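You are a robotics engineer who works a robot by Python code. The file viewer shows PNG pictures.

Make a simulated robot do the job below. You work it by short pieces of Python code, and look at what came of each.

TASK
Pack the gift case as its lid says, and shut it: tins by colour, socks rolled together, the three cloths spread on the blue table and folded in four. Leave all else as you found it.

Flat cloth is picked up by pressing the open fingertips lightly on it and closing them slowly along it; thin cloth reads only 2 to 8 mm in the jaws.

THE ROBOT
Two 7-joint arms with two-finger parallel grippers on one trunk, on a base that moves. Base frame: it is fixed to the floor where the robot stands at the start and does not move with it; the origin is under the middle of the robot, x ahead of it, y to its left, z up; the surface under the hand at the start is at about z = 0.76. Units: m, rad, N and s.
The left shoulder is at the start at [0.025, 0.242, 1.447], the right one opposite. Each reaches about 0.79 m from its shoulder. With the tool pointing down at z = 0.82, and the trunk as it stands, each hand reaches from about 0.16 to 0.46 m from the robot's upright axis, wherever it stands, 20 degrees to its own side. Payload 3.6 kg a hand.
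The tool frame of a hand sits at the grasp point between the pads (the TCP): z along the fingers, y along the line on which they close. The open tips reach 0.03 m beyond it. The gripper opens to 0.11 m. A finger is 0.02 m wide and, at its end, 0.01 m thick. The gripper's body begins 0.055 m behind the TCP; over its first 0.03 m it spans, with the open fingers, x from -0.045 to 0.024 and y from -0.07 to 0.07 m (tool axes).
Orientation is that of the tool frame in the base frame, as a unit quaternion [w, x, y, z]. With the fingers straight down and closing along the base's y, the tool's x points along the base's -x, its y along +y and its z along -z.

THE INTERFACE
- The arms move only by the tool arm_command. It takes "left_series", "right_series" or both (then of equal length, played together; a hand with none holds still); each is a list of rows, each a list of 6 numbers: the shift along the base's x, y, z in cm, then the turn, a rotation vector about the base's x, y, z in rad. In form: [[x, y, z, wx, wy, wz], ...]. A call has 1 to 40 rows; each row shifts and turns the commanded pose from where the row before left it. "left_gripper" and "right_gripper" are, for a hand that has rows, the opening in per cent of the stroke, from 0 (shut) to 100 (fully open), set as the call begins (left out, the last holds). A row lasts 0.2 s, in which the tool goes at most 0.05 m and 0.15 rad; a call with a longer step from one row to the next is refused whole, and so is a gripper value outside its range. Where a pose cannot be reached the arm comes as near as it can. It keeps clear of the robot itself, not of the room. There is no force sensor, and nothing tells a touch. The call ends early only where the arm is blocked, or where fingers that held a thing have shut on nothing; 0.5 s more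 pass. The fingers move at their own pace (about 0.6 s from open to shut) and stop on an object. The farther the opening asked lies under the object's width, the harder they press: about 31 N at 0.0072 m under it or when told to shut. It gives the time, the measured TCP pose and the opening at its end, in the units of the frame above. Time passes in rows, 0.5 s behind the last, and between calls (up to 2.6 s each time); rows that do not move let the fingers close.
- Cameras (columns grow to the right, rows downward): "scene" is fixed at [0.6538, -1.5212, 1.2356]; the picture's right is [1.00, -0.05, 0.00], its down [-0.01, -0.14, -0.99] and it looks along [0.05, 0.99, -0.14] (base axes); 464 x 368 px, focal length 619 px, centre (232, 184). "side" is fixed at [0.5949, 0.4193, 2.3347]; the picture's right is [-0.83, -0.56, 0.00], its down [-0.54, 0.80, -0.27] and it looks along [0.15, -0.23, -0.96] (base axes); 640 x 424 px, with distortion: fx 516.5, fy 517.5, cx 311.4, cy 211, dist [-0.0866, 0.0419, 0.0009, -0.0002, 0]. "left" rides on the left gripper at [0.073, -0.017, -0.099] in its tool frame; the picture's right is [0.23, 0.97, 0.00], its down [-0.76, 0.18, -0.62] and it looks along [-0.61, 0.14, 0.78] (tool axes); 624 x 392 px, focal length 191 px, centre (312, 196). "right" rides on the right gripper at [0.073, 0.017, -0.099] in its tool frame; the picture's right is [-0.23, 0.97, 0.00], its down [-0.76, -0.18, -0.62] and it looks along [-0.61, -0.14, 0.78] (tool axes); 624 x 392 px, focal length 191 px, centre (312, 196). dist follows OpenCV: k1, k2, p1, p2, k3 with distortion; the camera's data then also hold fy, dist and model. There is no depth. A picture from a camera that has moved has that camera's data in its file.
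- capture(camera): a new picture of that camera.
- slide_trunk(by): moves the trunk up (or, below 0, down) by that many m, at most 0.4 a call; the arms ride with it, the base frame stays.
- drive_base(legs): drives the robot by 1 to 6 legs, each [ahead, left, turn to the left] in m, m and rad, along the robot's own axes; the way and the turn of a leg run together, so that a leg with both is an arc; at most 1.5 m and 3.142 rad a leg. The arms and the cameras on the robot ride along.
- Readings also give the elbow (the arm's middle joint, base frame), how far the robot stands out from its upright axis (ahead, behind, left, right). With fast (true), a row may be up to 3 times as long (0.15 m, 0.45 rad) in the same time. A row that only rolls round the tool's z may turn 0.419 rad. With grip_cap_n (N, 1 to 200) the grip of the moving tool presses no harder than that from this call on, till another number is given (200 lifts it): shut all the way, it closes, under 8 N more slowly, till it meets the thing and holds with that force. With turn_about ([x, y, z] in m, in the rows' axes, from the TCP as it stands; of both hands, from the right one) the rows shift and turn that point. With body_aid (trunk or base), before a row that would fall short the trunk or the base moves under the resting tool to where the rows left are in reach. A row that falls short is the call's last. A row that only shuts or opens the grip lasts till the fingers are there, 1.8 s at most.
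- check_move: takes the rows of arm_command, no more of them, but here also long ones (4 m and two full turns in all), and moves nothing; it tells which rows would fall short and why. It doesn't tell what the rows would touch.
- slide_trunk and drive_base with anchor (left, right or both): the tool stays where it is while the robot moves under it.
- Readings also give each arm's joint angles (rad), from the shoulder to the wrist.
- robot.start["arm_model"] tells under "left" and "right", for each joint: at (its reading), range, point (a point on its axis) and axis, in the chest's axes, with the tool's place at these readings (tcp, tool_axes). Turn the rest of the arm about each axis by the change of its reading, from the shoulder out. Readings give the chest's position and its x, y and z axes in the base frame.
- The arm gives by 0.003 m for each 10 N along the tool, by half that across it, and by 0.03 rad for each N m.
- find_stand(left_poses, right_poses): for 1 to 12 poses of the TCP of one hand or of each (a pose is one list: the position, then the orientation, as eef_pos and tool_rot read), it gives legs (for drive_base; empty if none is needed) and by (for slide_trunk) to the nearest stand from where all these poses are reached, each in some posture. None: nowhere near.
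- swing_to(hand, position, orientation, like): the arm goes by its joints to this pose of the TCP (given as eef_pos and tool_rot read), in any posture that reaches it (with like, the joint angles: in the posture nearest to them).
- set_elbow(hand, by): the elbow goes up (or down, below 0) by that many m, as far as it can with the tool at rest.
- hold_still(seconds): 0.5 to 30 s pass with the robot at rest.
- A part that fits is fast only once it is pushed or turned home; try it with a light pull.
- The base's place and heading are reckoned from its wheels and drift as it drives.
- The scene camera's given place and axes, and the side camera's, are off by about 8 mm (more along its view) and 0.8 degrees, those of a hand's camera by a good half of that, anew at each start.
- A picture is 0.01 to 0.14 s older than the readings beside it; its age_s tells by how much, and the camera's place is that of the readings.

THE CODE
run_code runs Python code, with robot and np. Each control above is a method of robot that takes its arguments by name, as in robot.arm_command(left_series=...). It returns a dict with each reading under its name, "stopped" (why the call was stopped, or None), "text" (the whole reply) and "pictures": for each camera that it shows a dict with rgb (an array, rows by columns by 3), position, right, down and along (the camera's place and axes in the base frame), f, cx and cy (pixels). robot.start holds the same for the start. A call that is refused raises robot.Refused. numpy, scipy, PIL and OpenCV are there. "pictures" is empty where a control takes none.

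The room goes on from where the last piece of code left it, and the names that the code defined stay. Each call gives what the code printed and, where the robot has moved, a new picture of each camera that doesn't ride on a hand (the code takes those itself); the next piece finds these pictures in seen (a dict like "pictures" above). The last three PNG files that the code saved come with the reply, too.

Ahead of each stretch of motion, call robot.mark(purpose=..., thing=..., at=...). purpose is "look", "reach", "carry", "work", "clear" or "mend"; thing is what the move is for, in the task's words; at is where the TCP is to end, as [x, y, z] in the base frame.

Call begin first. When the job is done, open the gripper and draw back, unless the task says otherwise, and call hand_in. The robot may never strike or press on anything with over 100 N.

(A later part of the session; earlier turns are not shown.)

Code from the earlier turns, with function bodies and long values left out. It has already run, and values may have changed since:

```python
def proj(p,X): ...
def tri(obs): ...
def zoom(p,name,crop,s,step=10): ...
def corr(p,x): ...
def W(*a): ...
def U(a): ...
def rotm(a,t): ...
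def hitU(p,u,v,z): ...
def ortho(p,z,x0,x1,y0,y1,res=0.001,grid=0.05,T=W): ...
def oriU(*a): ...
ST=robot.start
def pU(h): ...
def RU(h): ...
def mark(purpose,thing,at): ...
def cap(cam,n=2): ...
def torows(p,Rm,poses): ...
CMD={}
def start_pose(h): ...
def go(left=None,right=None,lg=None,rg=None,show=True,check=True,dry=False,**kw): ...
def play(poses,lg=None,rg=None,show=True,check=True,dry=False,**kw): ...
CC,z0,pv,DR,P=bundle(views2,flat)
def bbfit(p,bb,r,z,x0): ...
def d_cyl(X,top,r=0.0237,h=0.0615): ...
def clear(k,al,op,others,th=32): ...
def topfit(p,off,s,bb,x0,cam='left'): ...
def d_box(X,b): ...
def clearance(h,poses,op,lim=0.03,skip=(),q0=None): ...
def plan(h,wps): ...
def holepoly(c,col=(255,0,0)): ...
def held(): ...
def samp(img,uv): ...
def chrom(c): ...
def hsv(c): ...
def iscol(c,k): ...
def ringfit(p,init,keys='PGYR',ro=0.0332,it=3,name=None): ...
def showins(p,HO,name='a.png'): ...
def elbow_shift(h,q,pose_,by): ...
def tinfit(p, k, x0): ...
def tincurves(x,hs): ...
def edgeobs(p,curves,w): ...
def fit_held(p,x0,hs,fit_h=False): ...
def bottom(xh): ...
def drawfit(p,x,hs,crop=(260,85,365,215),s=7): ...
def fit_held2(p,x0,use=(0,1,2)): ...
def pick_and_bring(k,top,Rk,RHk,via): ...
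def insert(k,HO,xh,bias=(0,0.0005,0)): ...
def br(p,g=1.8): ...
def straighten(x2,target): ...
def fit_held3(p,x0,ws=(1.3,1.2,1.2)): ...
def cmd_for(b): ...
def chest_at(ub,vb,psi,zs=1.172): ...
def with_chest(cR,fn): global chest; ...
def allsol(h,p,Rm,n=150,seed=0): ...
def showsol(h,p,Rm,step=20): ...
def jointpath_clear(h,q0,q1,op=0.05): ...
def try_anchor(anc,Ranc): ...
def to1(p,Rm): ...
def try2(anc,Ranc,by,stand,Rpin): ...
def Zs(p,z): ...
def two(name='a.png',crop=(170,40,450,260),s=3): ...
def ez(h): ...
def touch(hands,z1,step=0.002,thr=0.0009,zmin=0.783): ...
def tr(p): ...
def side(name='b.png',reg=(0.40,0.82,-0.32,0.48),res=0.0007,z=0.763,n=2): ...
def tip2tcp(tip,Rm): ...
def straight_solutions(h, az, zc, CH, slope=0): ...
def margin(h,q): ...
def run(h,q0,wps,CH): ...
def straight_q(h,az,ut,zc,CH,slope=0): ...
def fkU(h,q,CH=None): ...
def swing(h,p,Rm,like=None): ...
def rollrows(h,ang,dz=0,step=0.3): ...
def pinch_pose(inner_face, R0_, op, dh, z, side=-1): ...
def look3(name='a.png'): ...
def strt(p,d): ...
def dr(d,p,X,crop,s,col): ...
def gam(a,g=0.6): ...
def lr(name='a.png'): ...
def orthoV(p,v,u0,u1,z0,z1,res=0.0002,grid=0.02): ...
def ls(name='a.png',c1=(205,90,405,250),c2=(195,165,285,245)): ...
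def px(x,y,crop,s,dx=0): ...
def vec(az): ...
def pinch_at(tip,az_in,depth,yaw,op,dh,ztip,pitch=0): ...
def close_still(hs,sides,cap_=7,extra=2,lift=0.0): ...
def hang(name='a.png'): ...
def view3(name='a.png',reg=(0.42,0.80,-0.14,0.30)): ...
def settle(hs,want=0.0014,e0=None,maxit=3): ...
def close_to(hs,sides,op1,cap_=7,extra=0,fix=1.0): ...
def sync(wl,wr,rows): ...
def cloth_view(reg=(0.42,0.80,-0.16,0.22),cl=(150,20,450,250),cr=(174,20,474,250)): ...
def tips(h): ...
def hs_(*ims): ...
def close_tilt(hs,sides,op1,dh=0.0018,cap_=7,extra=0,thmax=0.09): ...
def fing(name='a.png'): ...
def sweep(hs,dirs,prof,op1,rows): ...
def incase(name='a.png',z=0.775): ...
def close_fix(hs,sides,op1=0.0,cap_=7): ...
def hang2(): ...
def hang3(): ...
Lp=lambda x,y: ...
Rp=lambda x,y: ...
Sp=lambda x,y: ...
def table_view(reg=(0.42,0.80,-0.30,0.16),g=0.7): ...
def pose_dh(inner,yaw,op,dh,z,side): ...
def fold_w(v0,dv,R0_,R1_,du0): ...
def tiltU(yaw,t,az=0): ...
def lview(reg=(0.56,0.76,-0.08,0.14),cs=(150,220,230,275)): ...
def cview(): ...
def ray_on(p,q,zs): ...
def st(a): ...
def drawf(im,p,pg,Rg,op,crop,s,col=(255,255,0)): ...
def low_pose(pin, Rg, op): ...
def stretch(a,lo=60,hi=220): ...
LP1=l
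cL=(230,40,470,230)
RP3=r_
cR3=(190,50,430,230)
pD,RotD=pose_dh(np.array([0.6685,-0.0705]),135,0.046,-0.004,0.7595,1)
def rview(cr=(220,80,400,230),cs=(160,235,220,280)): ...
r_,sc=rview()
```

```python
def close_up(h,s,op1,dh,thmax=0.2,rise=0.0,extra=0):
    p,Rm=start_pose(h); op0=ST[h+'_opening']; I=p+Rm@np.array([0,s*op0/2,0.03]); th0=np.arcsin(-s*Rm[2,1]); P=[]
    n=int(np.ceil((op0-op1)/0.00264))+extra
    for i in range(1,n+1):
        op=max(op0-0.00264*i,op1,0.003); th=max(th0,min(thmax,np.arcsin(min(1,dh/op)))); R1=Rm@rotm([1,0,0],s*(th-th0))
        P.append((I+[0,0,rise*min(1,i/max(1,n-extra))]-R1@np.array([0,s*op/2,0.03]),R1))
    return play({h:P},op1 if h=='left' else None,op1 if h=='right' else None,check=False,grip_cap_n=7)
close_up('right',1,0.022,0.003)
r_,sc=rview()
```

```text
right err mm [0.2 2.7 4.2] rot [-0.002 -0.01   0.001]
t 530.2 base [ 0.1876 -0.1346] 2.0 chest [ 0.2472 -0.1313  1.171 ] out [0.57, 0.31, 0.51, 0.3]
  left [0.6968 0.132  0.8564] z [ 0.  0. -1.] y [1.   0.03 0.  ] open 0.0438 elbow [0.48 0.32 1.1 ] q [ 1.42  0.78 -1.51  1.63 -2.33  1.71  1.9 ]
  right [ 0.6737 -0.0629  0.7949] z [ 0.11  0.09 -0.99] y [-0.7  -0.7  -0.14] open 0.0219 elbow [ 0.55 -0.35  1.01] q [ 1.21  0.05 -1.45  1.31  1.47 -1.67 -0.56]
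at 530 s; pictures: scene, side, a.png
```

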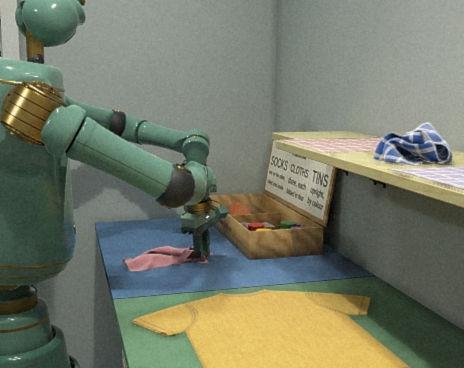

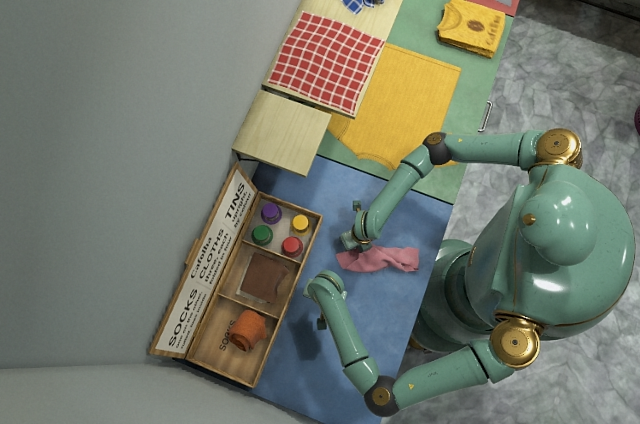

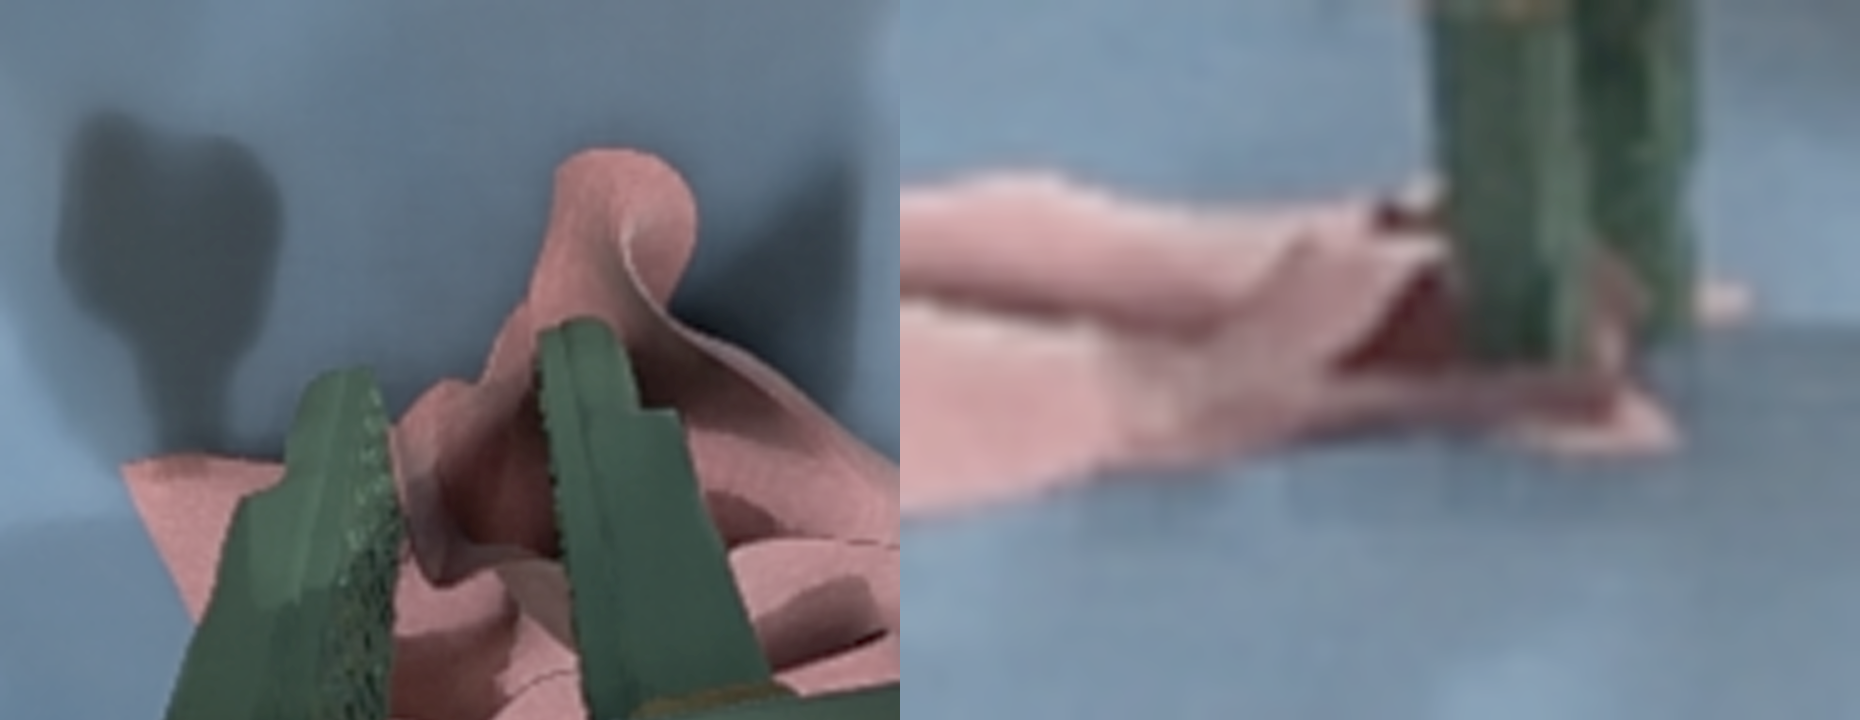

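```python
close_up('right',1,0.0,0.0,rise=0.003,extra=1)
r_,sc=rview()
```

```text
right err mm [-0.1  1.7  1.6] rot [-0.004 -0.006 -0.005]
t 532.5 base [ 0.1876 -0.1346] 2.0 chest [ 0.2476 -0.1314  1.171 ] out [0.57, 0.31, 0.51, 0.3]
  left [0.697  0.1319 0.8564] z [ 0.  0. -1.] y [1.   0.03 0.  ] open 0.0438 elbow [0.48 0.32 1.1 ] q [ 1.42  0.78 -1.51  1.63 -2.33  1.71  1.9 ]
  right [ 0.6667 -0.0704  0.794 ] z [ 0.1   0.09 -0.99] y [-0.7  -0.7  -0.14] open 0.003 elbow [ 0.55 -0.36  1.01] q [ 1.2   0.08 -1.46  1.36  1.47 -1.68 -0.53]
at 533 s; pictures: scene, side, a.png
```

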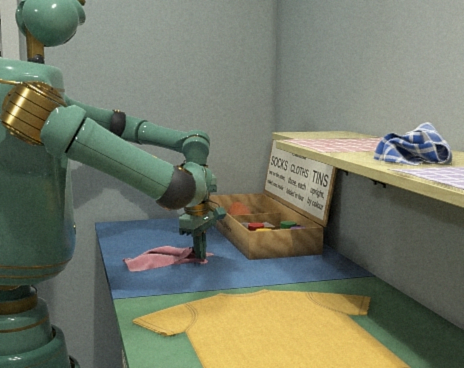

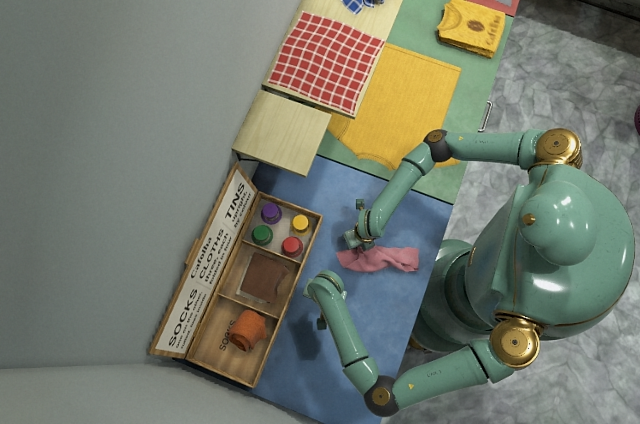

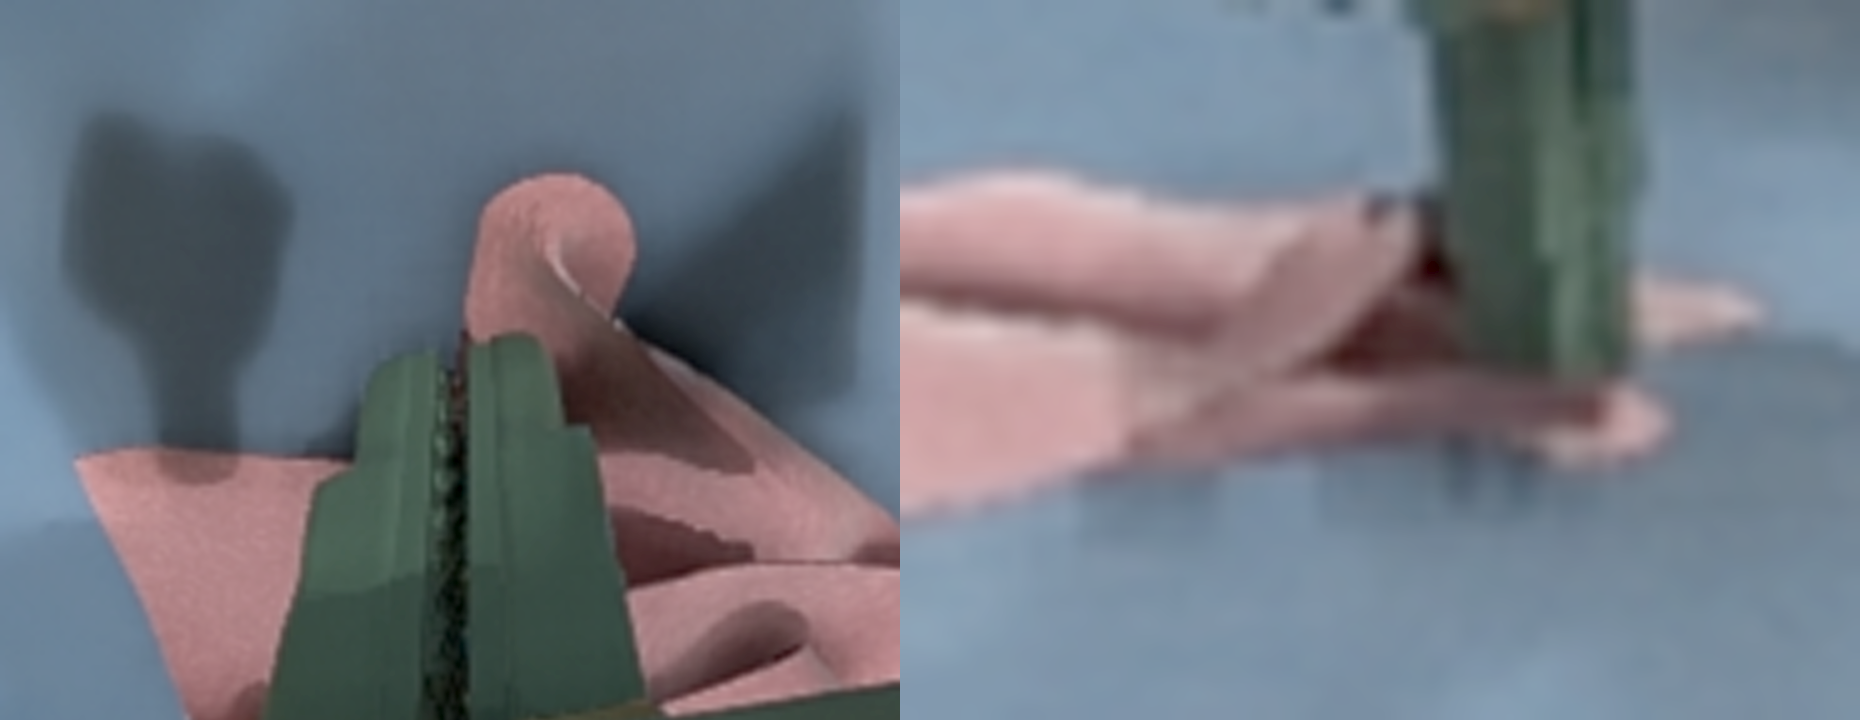

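```python
mark('work','pink cloth',[0.66,-0.19,0.83])
go(right=[([0.666,-0.075,0.815],oriU(143,0,0),0.01),([0.664,-0.10,0.843],oriU(165,0,0),0.016),([0.662,-0.145,0.848],oriU(192,0,0),0.016),([0.66,-0.19,0.83],oriU(215,0,0),0.016)],rg=0.0,grip_cap_n=10)
l,r_,sd,sc=table_view(reg=(0.42,0.80,-0.26,0.12))
```

```text
right err mm [0.5 2.1 0.6] rot [ 0.008 -0.    -0.005]
t 536.0 base [ 0.1876 -0.1346] 2.0 chest [ 0.2477 -0.1314  1.171 ] out [0.57, 0.31, 0.51, 0.4]
  left [0.6971 0.1319 0.8562] z [ 0.  0. -1.] y [1.   0.03 0.  ] open 0.0438 elbow [0.48 0.32 1.1 ] q [ 1.42  0.78 -1.51  1.63 -2.33  1.71  1.9 ]
  right [ 0.6605 -0.1879  0.8306] z [ 0.    0.01 -1.  ] y [ 0.57 -0.82 -0.01] open 0.003 elbow [ 0.54 -0.45  1.02] q [ 1.21  0.38 -1.35  1.65  1.73 -1.96 -1.87]
at 536 s; pictures: scene, side, b.png, a.png
```

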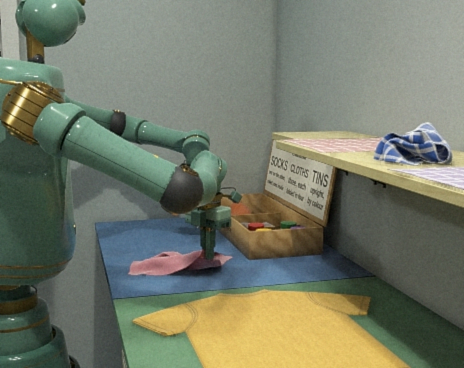

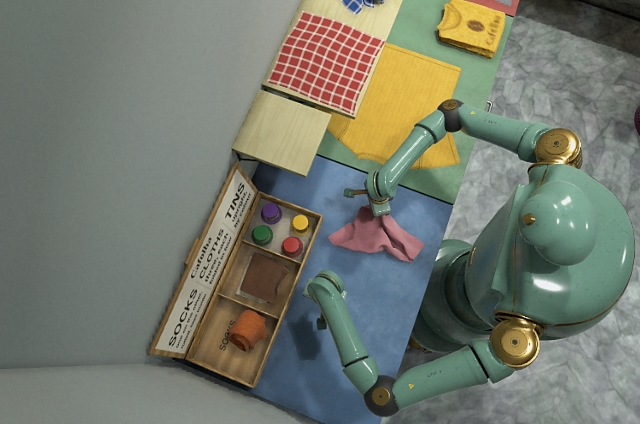

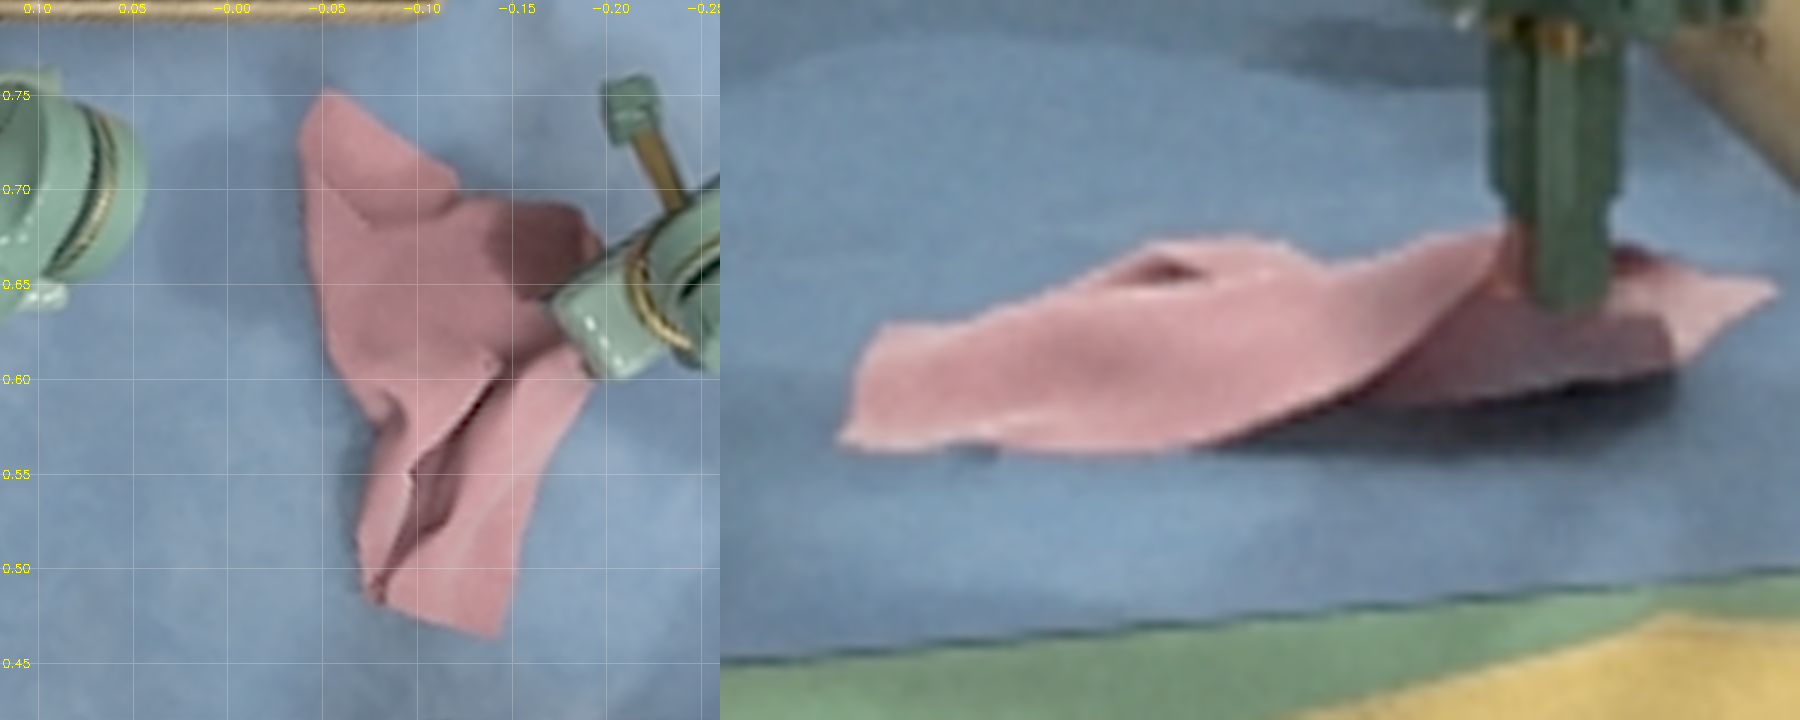

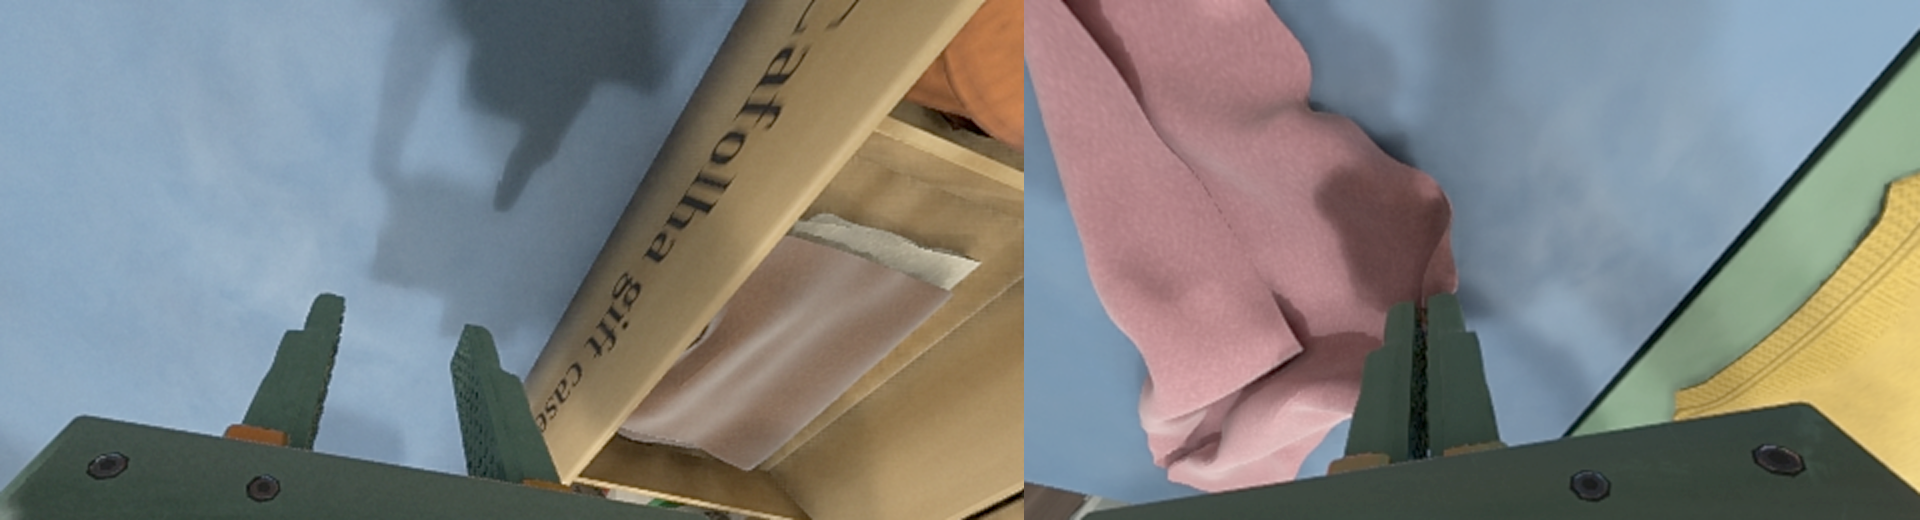

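```python
wr=[([0.645,-0.208,0.826],tiltU(215,7,55)),([0.63,-0.228,0.822],tiltU(215,14,55))]
wl=[([0.706,0.04,0.866],oriU(-82,0,0)),([0.712,-0.04,0.862],oriU(-76,0,0))]
P=sync(wl,wr,[4,4])
mark('reach','pink cloth',[0.72,-0.08,0.79])
play(P)
l=corr(cap('left',3),CC['left']); sd=corr(cap('side',3),CC['side']); sc=corr(cap('scene',5),CC['scene'])
hs_(gam(zoom(l,None,(200,50,440,240),4),0.75),gam(zoom(sc,None,(160,235,245,285),12),0.6)).save('a.png')
hs_(gam(ortho(l,0.762,0.60,0.80,-0.20,0.02,res=0.0003),0.7),gam(ortho(sd,0.762,0.40,0.80,-0.30,0.06,res=0.0006),0.7)).save('b.png')
```

```text
left err mm [-2.9  0.8  0.6] rot [ 0.004 -0.004  0.001]
right err mm [0.2 2.  1.1] rot [ 0.009 -0.002 -0.004]
t 538.3 base [ 0.1876 -0.1346] 2.1 chest [ 0.2476 -0.1316  1.1711] out [0.58, 0.31, 0.38, 0.48]
  left [ 0.7091 -0.0392  0.8626] z [ 0.  0. -1.] y [0.97 0.24 0.01] open 0.0438 elbow [0.55 0.2  1.08] q [ 1.43  0.34 -1.49  1.45 -2.44  1.83  2.31]
  right [ 0.6302 -0.226   0.8231] z [ 0.14  0.21 -0.97] y [ 0.58 -0.81 -0.09] open 0.003 elbow [ 0.49 -0.53  1.  ] q [ 1.    0.64 -1.23  1.97  1.44 -1.71 -1.99]
at 538 s; pictures: scene, side, a.png, b.png
```

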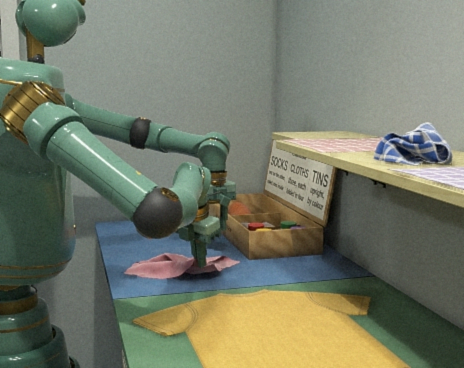

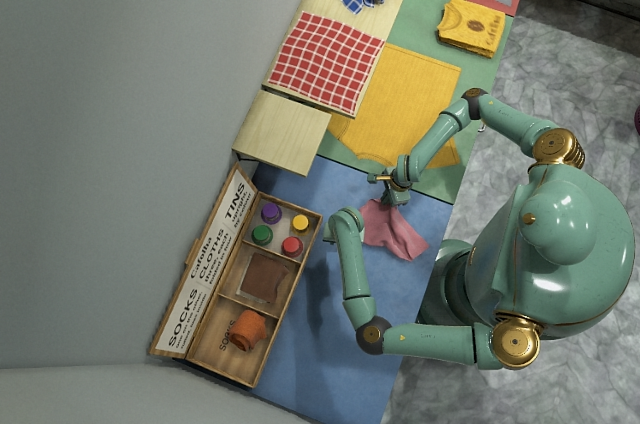

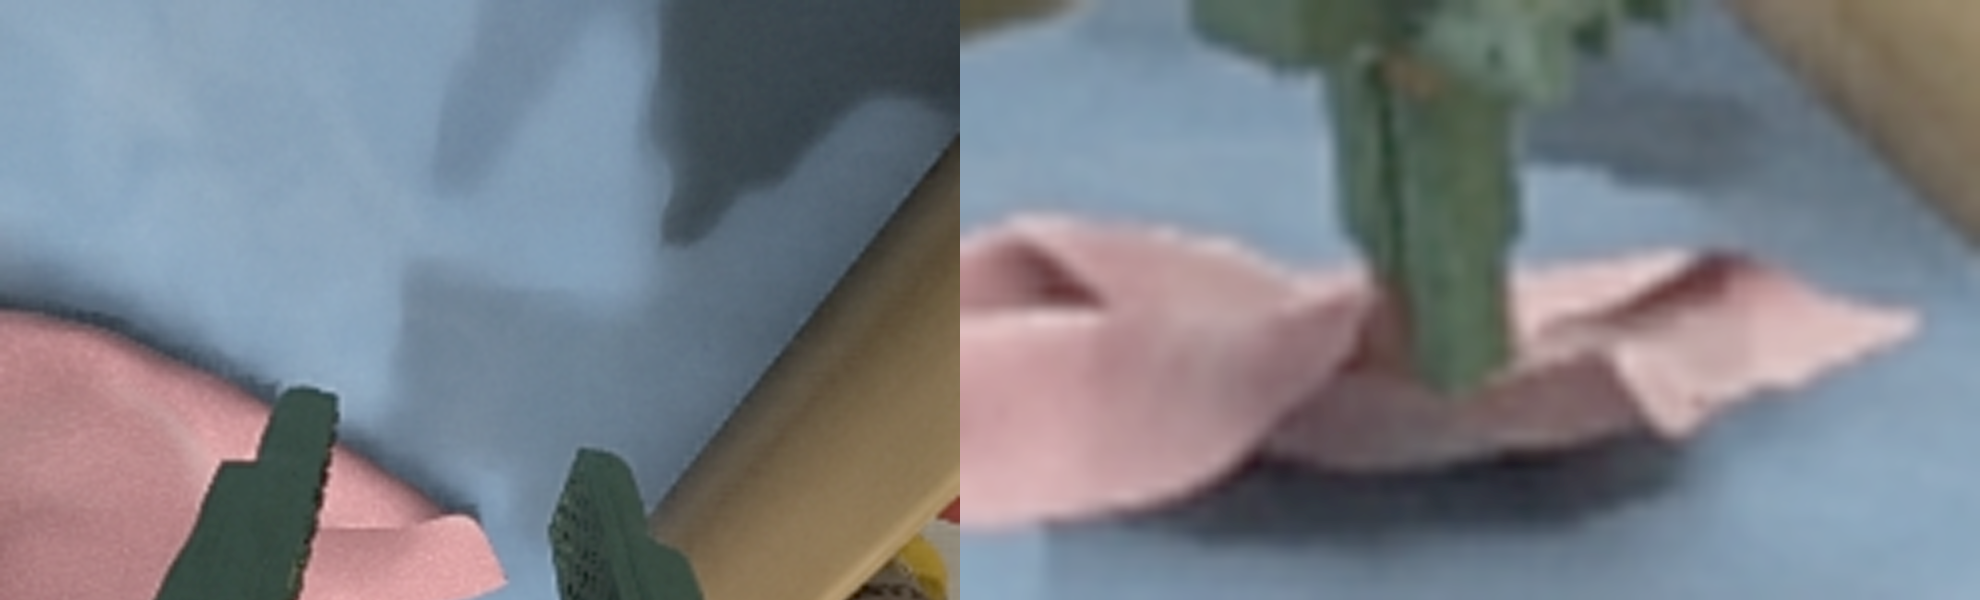

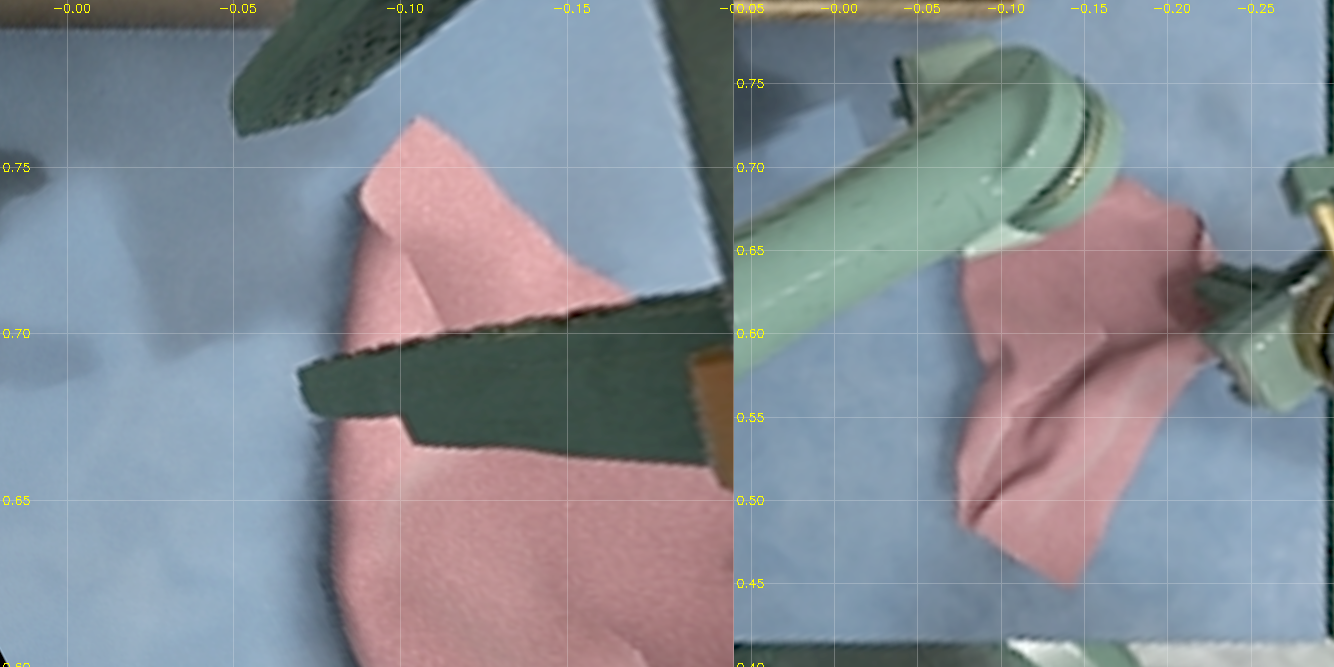

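```python
wr=[([0.608,-0.235,0.818],tiltU(215,14,55)),([0.584,-0.24,0.814],tiltU(215,14,55))]
wl=[([0.716,-0.07,0.858],oriU(-80,0,0)),([0.718,-0.10,0.852],oriU(-84,0,0))]
P=sync(wl,wr,[3,3])
play(P)
l=corr(cap('left',3),CC['left']); sd=corr(cap('side',3),CC['side']); sc=corr(cap('scene',5),CC['scene'])
hs_(gam(zoom(l,None,(200,50,440,240),4),0.75),gam(zoom(sc,None,(160,235,245,285),12),0.6)).save('a.png')
hs_(gam(ortho(l,0.762,0.60,0.80,-0.24,-0.02,res=0.0003),0.7),gam(ortho(sd,0.762,0.40,0.80,-0.30,0.06,res=0.0006),0.7)).save('b.png')
```

```text
left err mm [-2.5  0.8  0.7] rot [ 0.007 -0.002 -0.   ]
right err mm [-0.8  1.3  1.3] rot [ 0.008  0.    -0.004]
t 539.9 base [ 0.1876 -0.1346] 2.0 chest [ 0.2476 -0.1317  1.1711] out [0.58, 0.31, 0.32, 0.5]
  left [ 0.7155 -0.0992  0.8527] z [ 0.    0.01 -1.  ] y [0.99 0.1  0.  ] open 0.0438 elbow [0.56 0.14 1.08] q [ 1.43  0.15 -1.52  1.27 -2.42  1.8   2.2 ]
  right [ 0.5832 -0.2387  0.8153] z [ 0.14  0.21 -0.97] y [ 0.58 -0.81 -0.09] open 0.003 elbow [ 0.46 -0.55  0.99] q [ 0.93  0.72 -1.26  2.14  1.37 -1.7  -1.9 ]
at 540 s; pictures: scene, side, a.png, b.png
```

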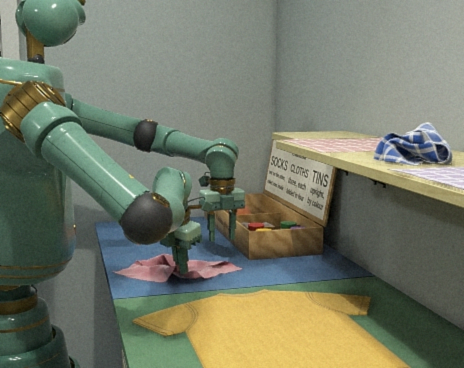

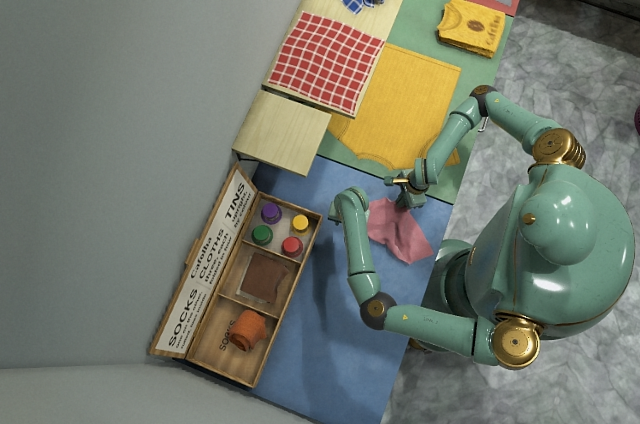

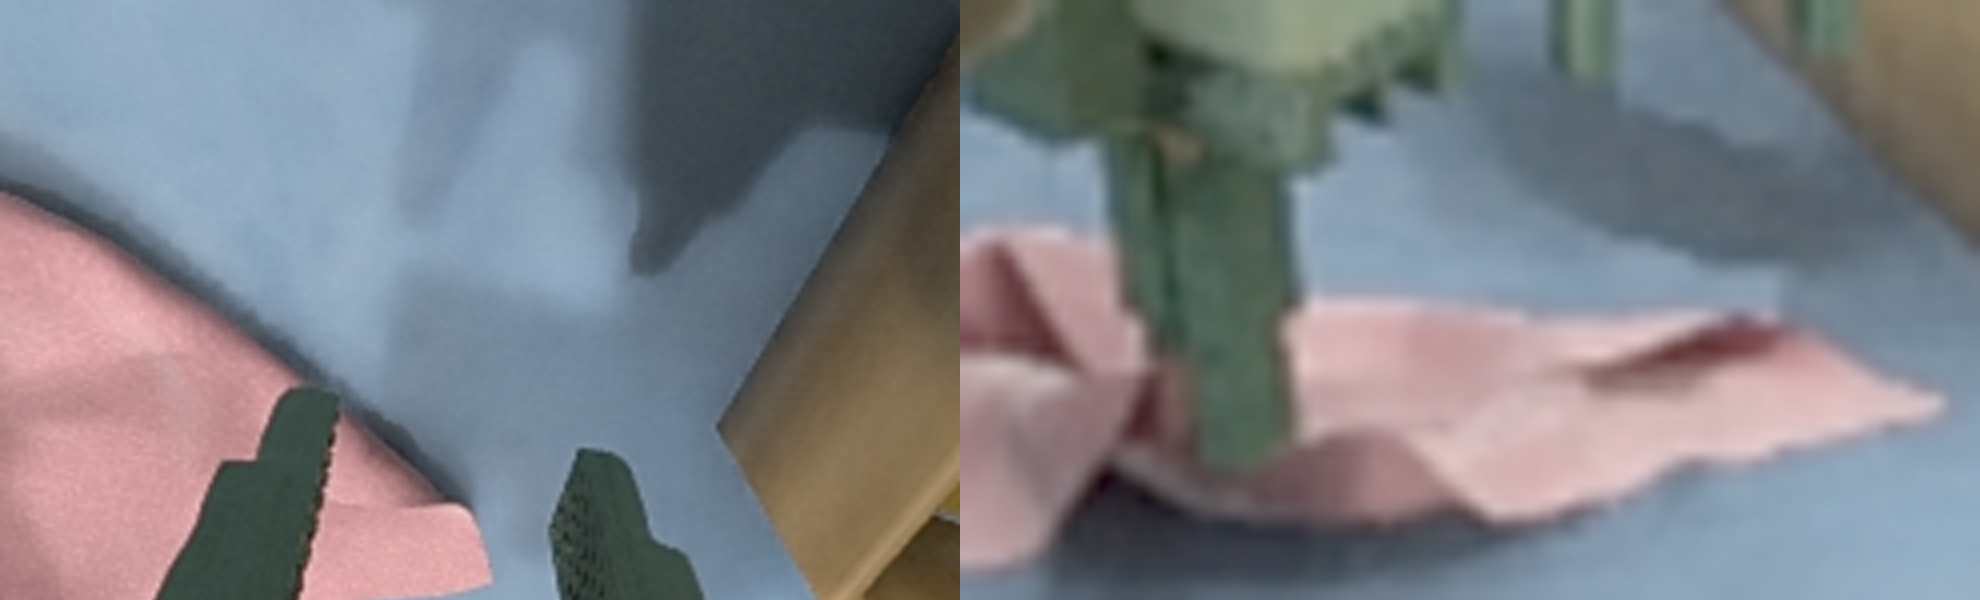

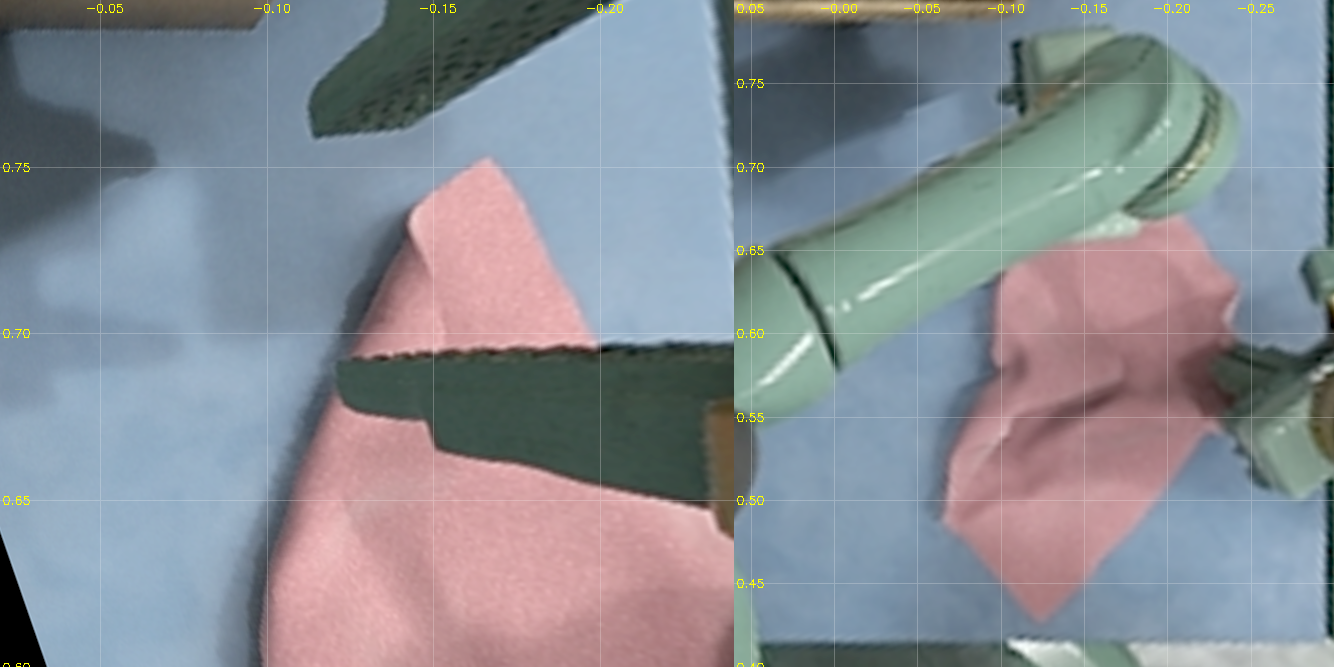

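```python
pl,Rl,sl=pinch_at((0.753,-0.167),180,0.040,-90,0.044,0.0018,0.7605); pl=pl+[0.0025,-0.001,0]; print(pl,sl)
wr=[([0.584,-0.24,0.814],tiltU(205,14,55)),([0.584,-0.24,0.814],tiltU(197,14,55))]
wl=[(pl+[-0.004,0.015,0.045],Rl),(pl+[0,0,0.022],Rl)]
P=sync(wl,wr,[3,3])
c=robot.check_move(left_series=torows(*start_pose('left'),P['left']+[(pl,Rl)])); print(c['text'])
play(P)
l=corr(cap('left',3),CC['left']); sd=corr(cap('side',3),CC['side']); sc=corr(cap('scene',5),CC['scene'])
im=gam(zoom(l,None,(220,70,400,220),5),0.75).copy()
hs_(drawf(im,l,pl+pU('left')-CMD['left'][0],Rl,0.044,(220,70,400,220),5),gam(zoom(sc,None,(150,180,260,285),8),0.6)).save('a.png')
hs_(gam(ortho(l,0.762,0.64,0.80,-0.24,-0.08,res=0.00025),0.7),gam(ortho(sd,0.9,0.50,0.82,-0.34,0.0,res=0.0005),0.7)).save('b.png')
```

```text
[ 0.7385 -0.168   0.7898] -1
every row is in reach
left err mm [-2.8  1.8  0. ] rot [ 0.007 -0.003  0.002]
right err mm [-0.5  1.4  0.9] rot [ 0.008 -0.002  0.002]
t 541.6 base [ 0.1876 -0.1346] 2.0 chest [ 0.2476 -0.1316  1.1711] out [0.6, 0.31, 0.3, 0.5]
  left [ 0.7357 -0.1662  0.8118] z [-0.03  0.01 -1.  ] y [ 1.    0.   -0.03] open 0.0438 elbow [0.54 0.04 1.07] q [ 1.38 -0.18 -1.54  0.74 -2.37  1.68  1.96]
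  right [ 0.5835 -0.2386  0.8149] z [ 0.14  0.21 -0.97] y [ 0.31 -0.94 -0.16] open 0.003 elbow [ 0.46 -0.55  0.99] q [ 0.92  0.72 -1.24  2.13  1.37 -1.71 -1.6 ]
at 542 s; pictures: scene, side, a.png, b.png
```

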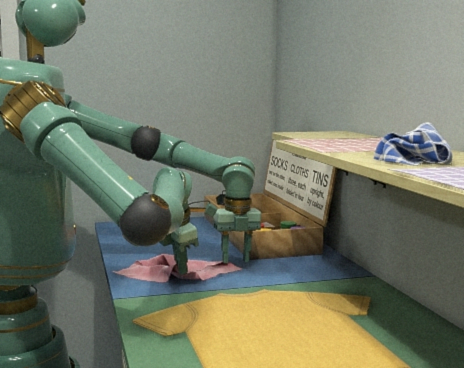

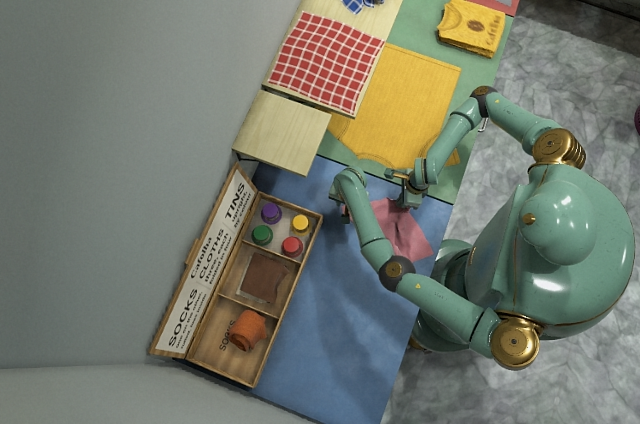

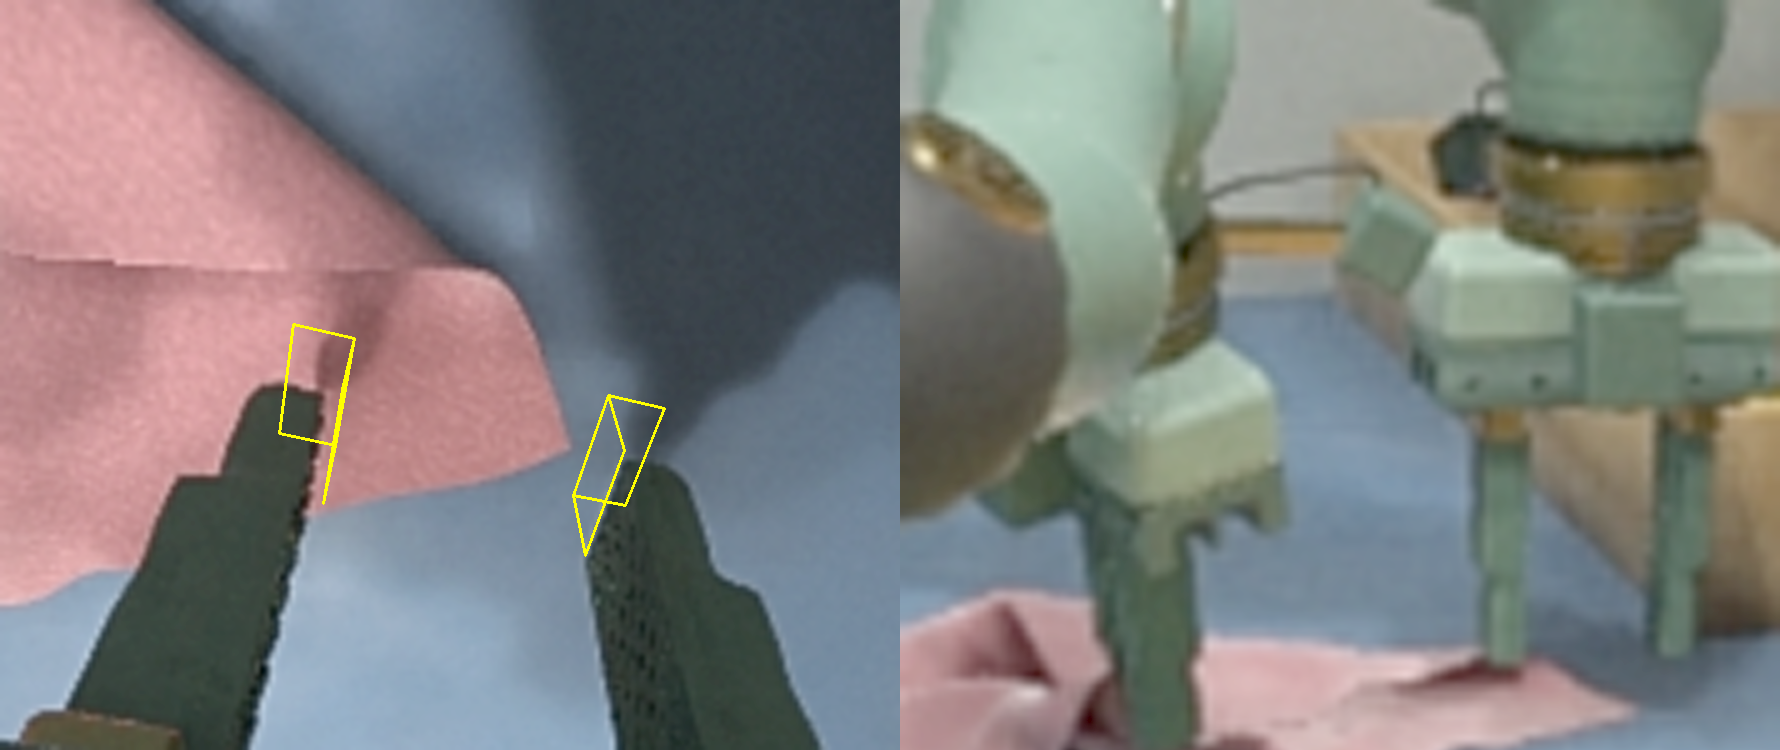

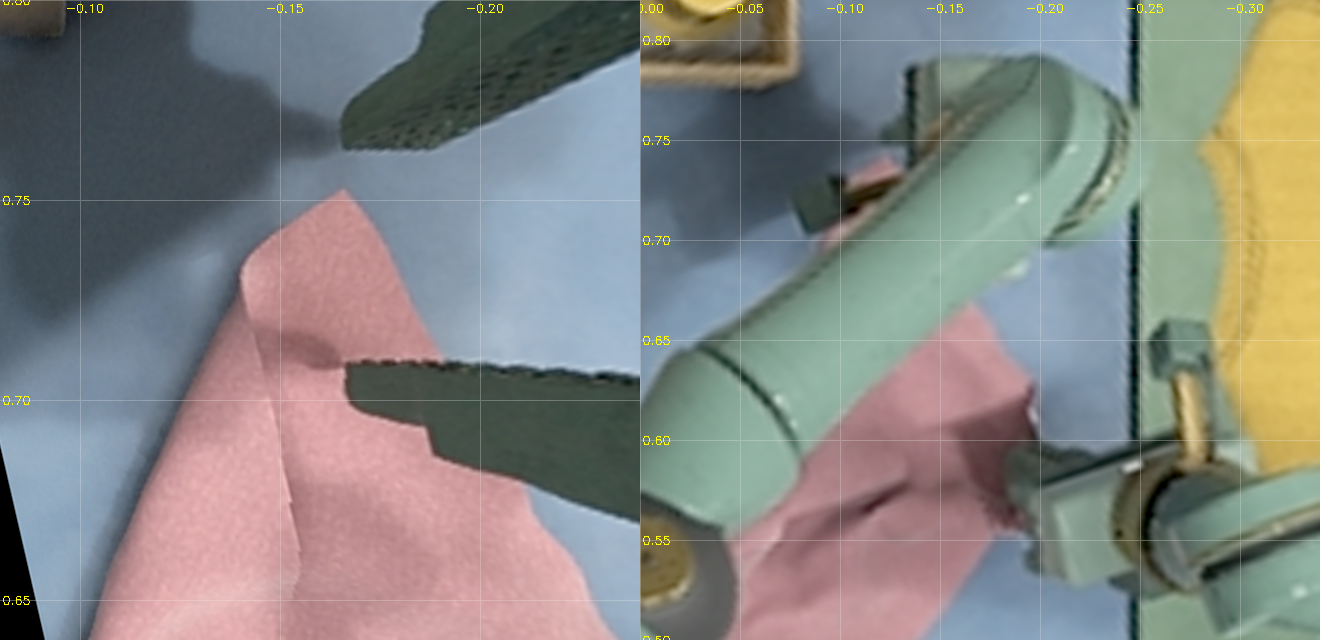

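```python
e0=ez('left')
go(left=[(pl+[0,0,0.006],Rl,0.008),(pl,Rl,0.003)],show=False)
print(ez('left'),pU('left'))
settle(['left'],want=0.0025,e0={'left':0.0003})
close_tilt(['left'],{'left':sl},0.026,0.0018)
l=corr(cap('left',3),CC['left']); sc=corr(cap('scene',5),CC['scene'])
hs_(gam(zoom(l,None,(220,70,400,220),5),0.7),gam(zoom(sc,None,(200,240,260,285),16),0.6)).save('a.png')
```

```text
0.0018226443110404 [ 0.7358 -0.1665  0.7916]
give mm {'left': np.float64(1.5)}
give mm {'left': np.float64(2.4)}
left err mm [-3.9  0.6  2.6] rot [ 0.001 -0.008 -0.005]
t 545.0 base [ 0.1875 -0.1346] 2.0 chest [ 0.2463 -0.1315  1.1711] out [0.6, 0.31, 0.3, 0.5]
  left [ 0.7262 -0.1674  0.7915] z [-0.04  0.   -1.  ] y [ 1.   -0.01 -0.04] open 0.0258 elbow [0.54 0.03 1.05] q [ 1.34 -0.19 -1.54  0.72 -2.37  1.65  1.97]
  right [ 0.5828 -0.2384  0.8153] z [ 0.14  0.21 -0.97] y [ 0.31 -0.94 -0.16] open 0.003 elbow [ 0.46 -0.55  0.99] q [ 0.92  0.72 -1.24  2.13  1.37 -1.71 -1.6 ]
at 545 s; pictures: scene, side, a.png
```

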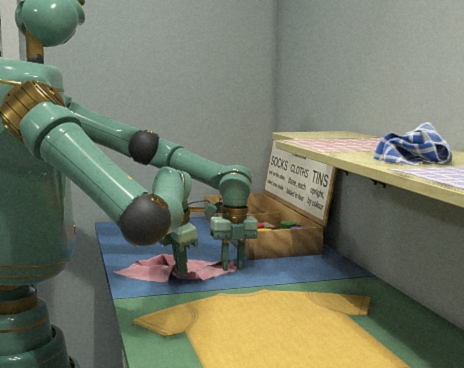

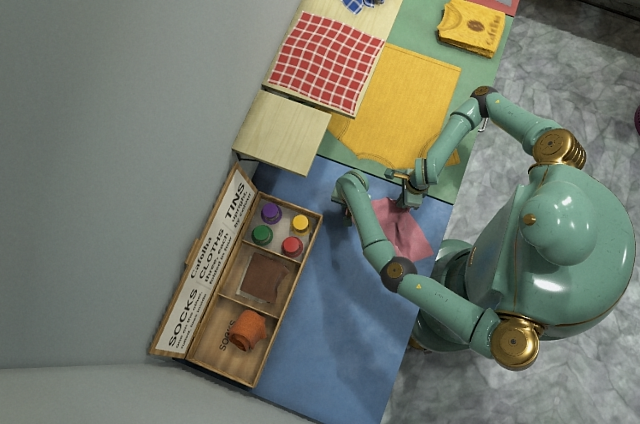

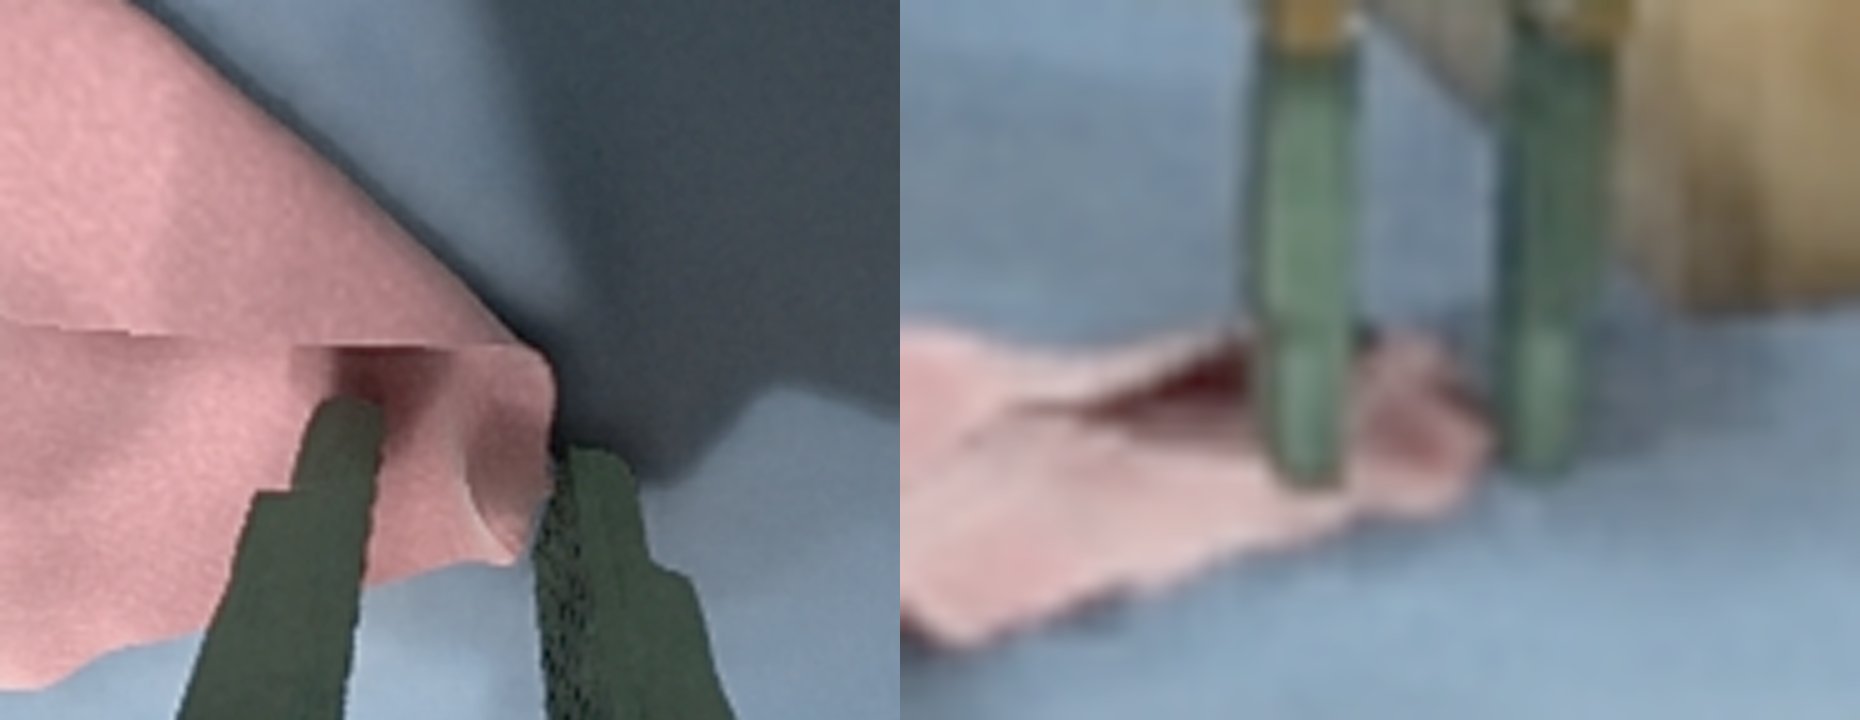

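```python
close_tilt(['left'],{'left':sl},0.0,0.0018)
l=corr(cap('left',3),CC['left']); sc=corr(cap('scene',5),CC['scene']); sd=corr(cap('side',3),CC['side'])
hs_(gam(zoom(l,None,(220,70,400,220),5),0.7),gam(zoom(sc,None,(160,220,260,290),10),0.6)).save('a.png')
```

```text
left err mm [-2.3  0.9  2.6] rot [ 0.002 -0.009  0.003]
t 547.4 base [ 0.1875 -0.1347] 2.0 chest [ 0.247  -0.1316  1.1714] out [0.6, 0.31, 0.3, 0.5]
  left [ 0.7187 -0.1671  0.7918] z [-0.08  0.   -1.  ] y [ 1.    0.   -0.08] open 0.0021 elbow [0.54 0.03 1.05] q [ 1.34 -0.18 -1.54  0.72 -2.35  1.68  1.96]
  right [ 0.5831 -0.2386  0.8151] z [ 0.14  0.21 -0.97] y [ 0.31 -0.94 -0.16] open 0.003 elbow [ 0.46 -0.55  0.99] q [ 0.92  0.72 -1.24  2.13  1.37 -1.71 -1.6 ]
at 547 s; pictures: scene, side, a.png
```

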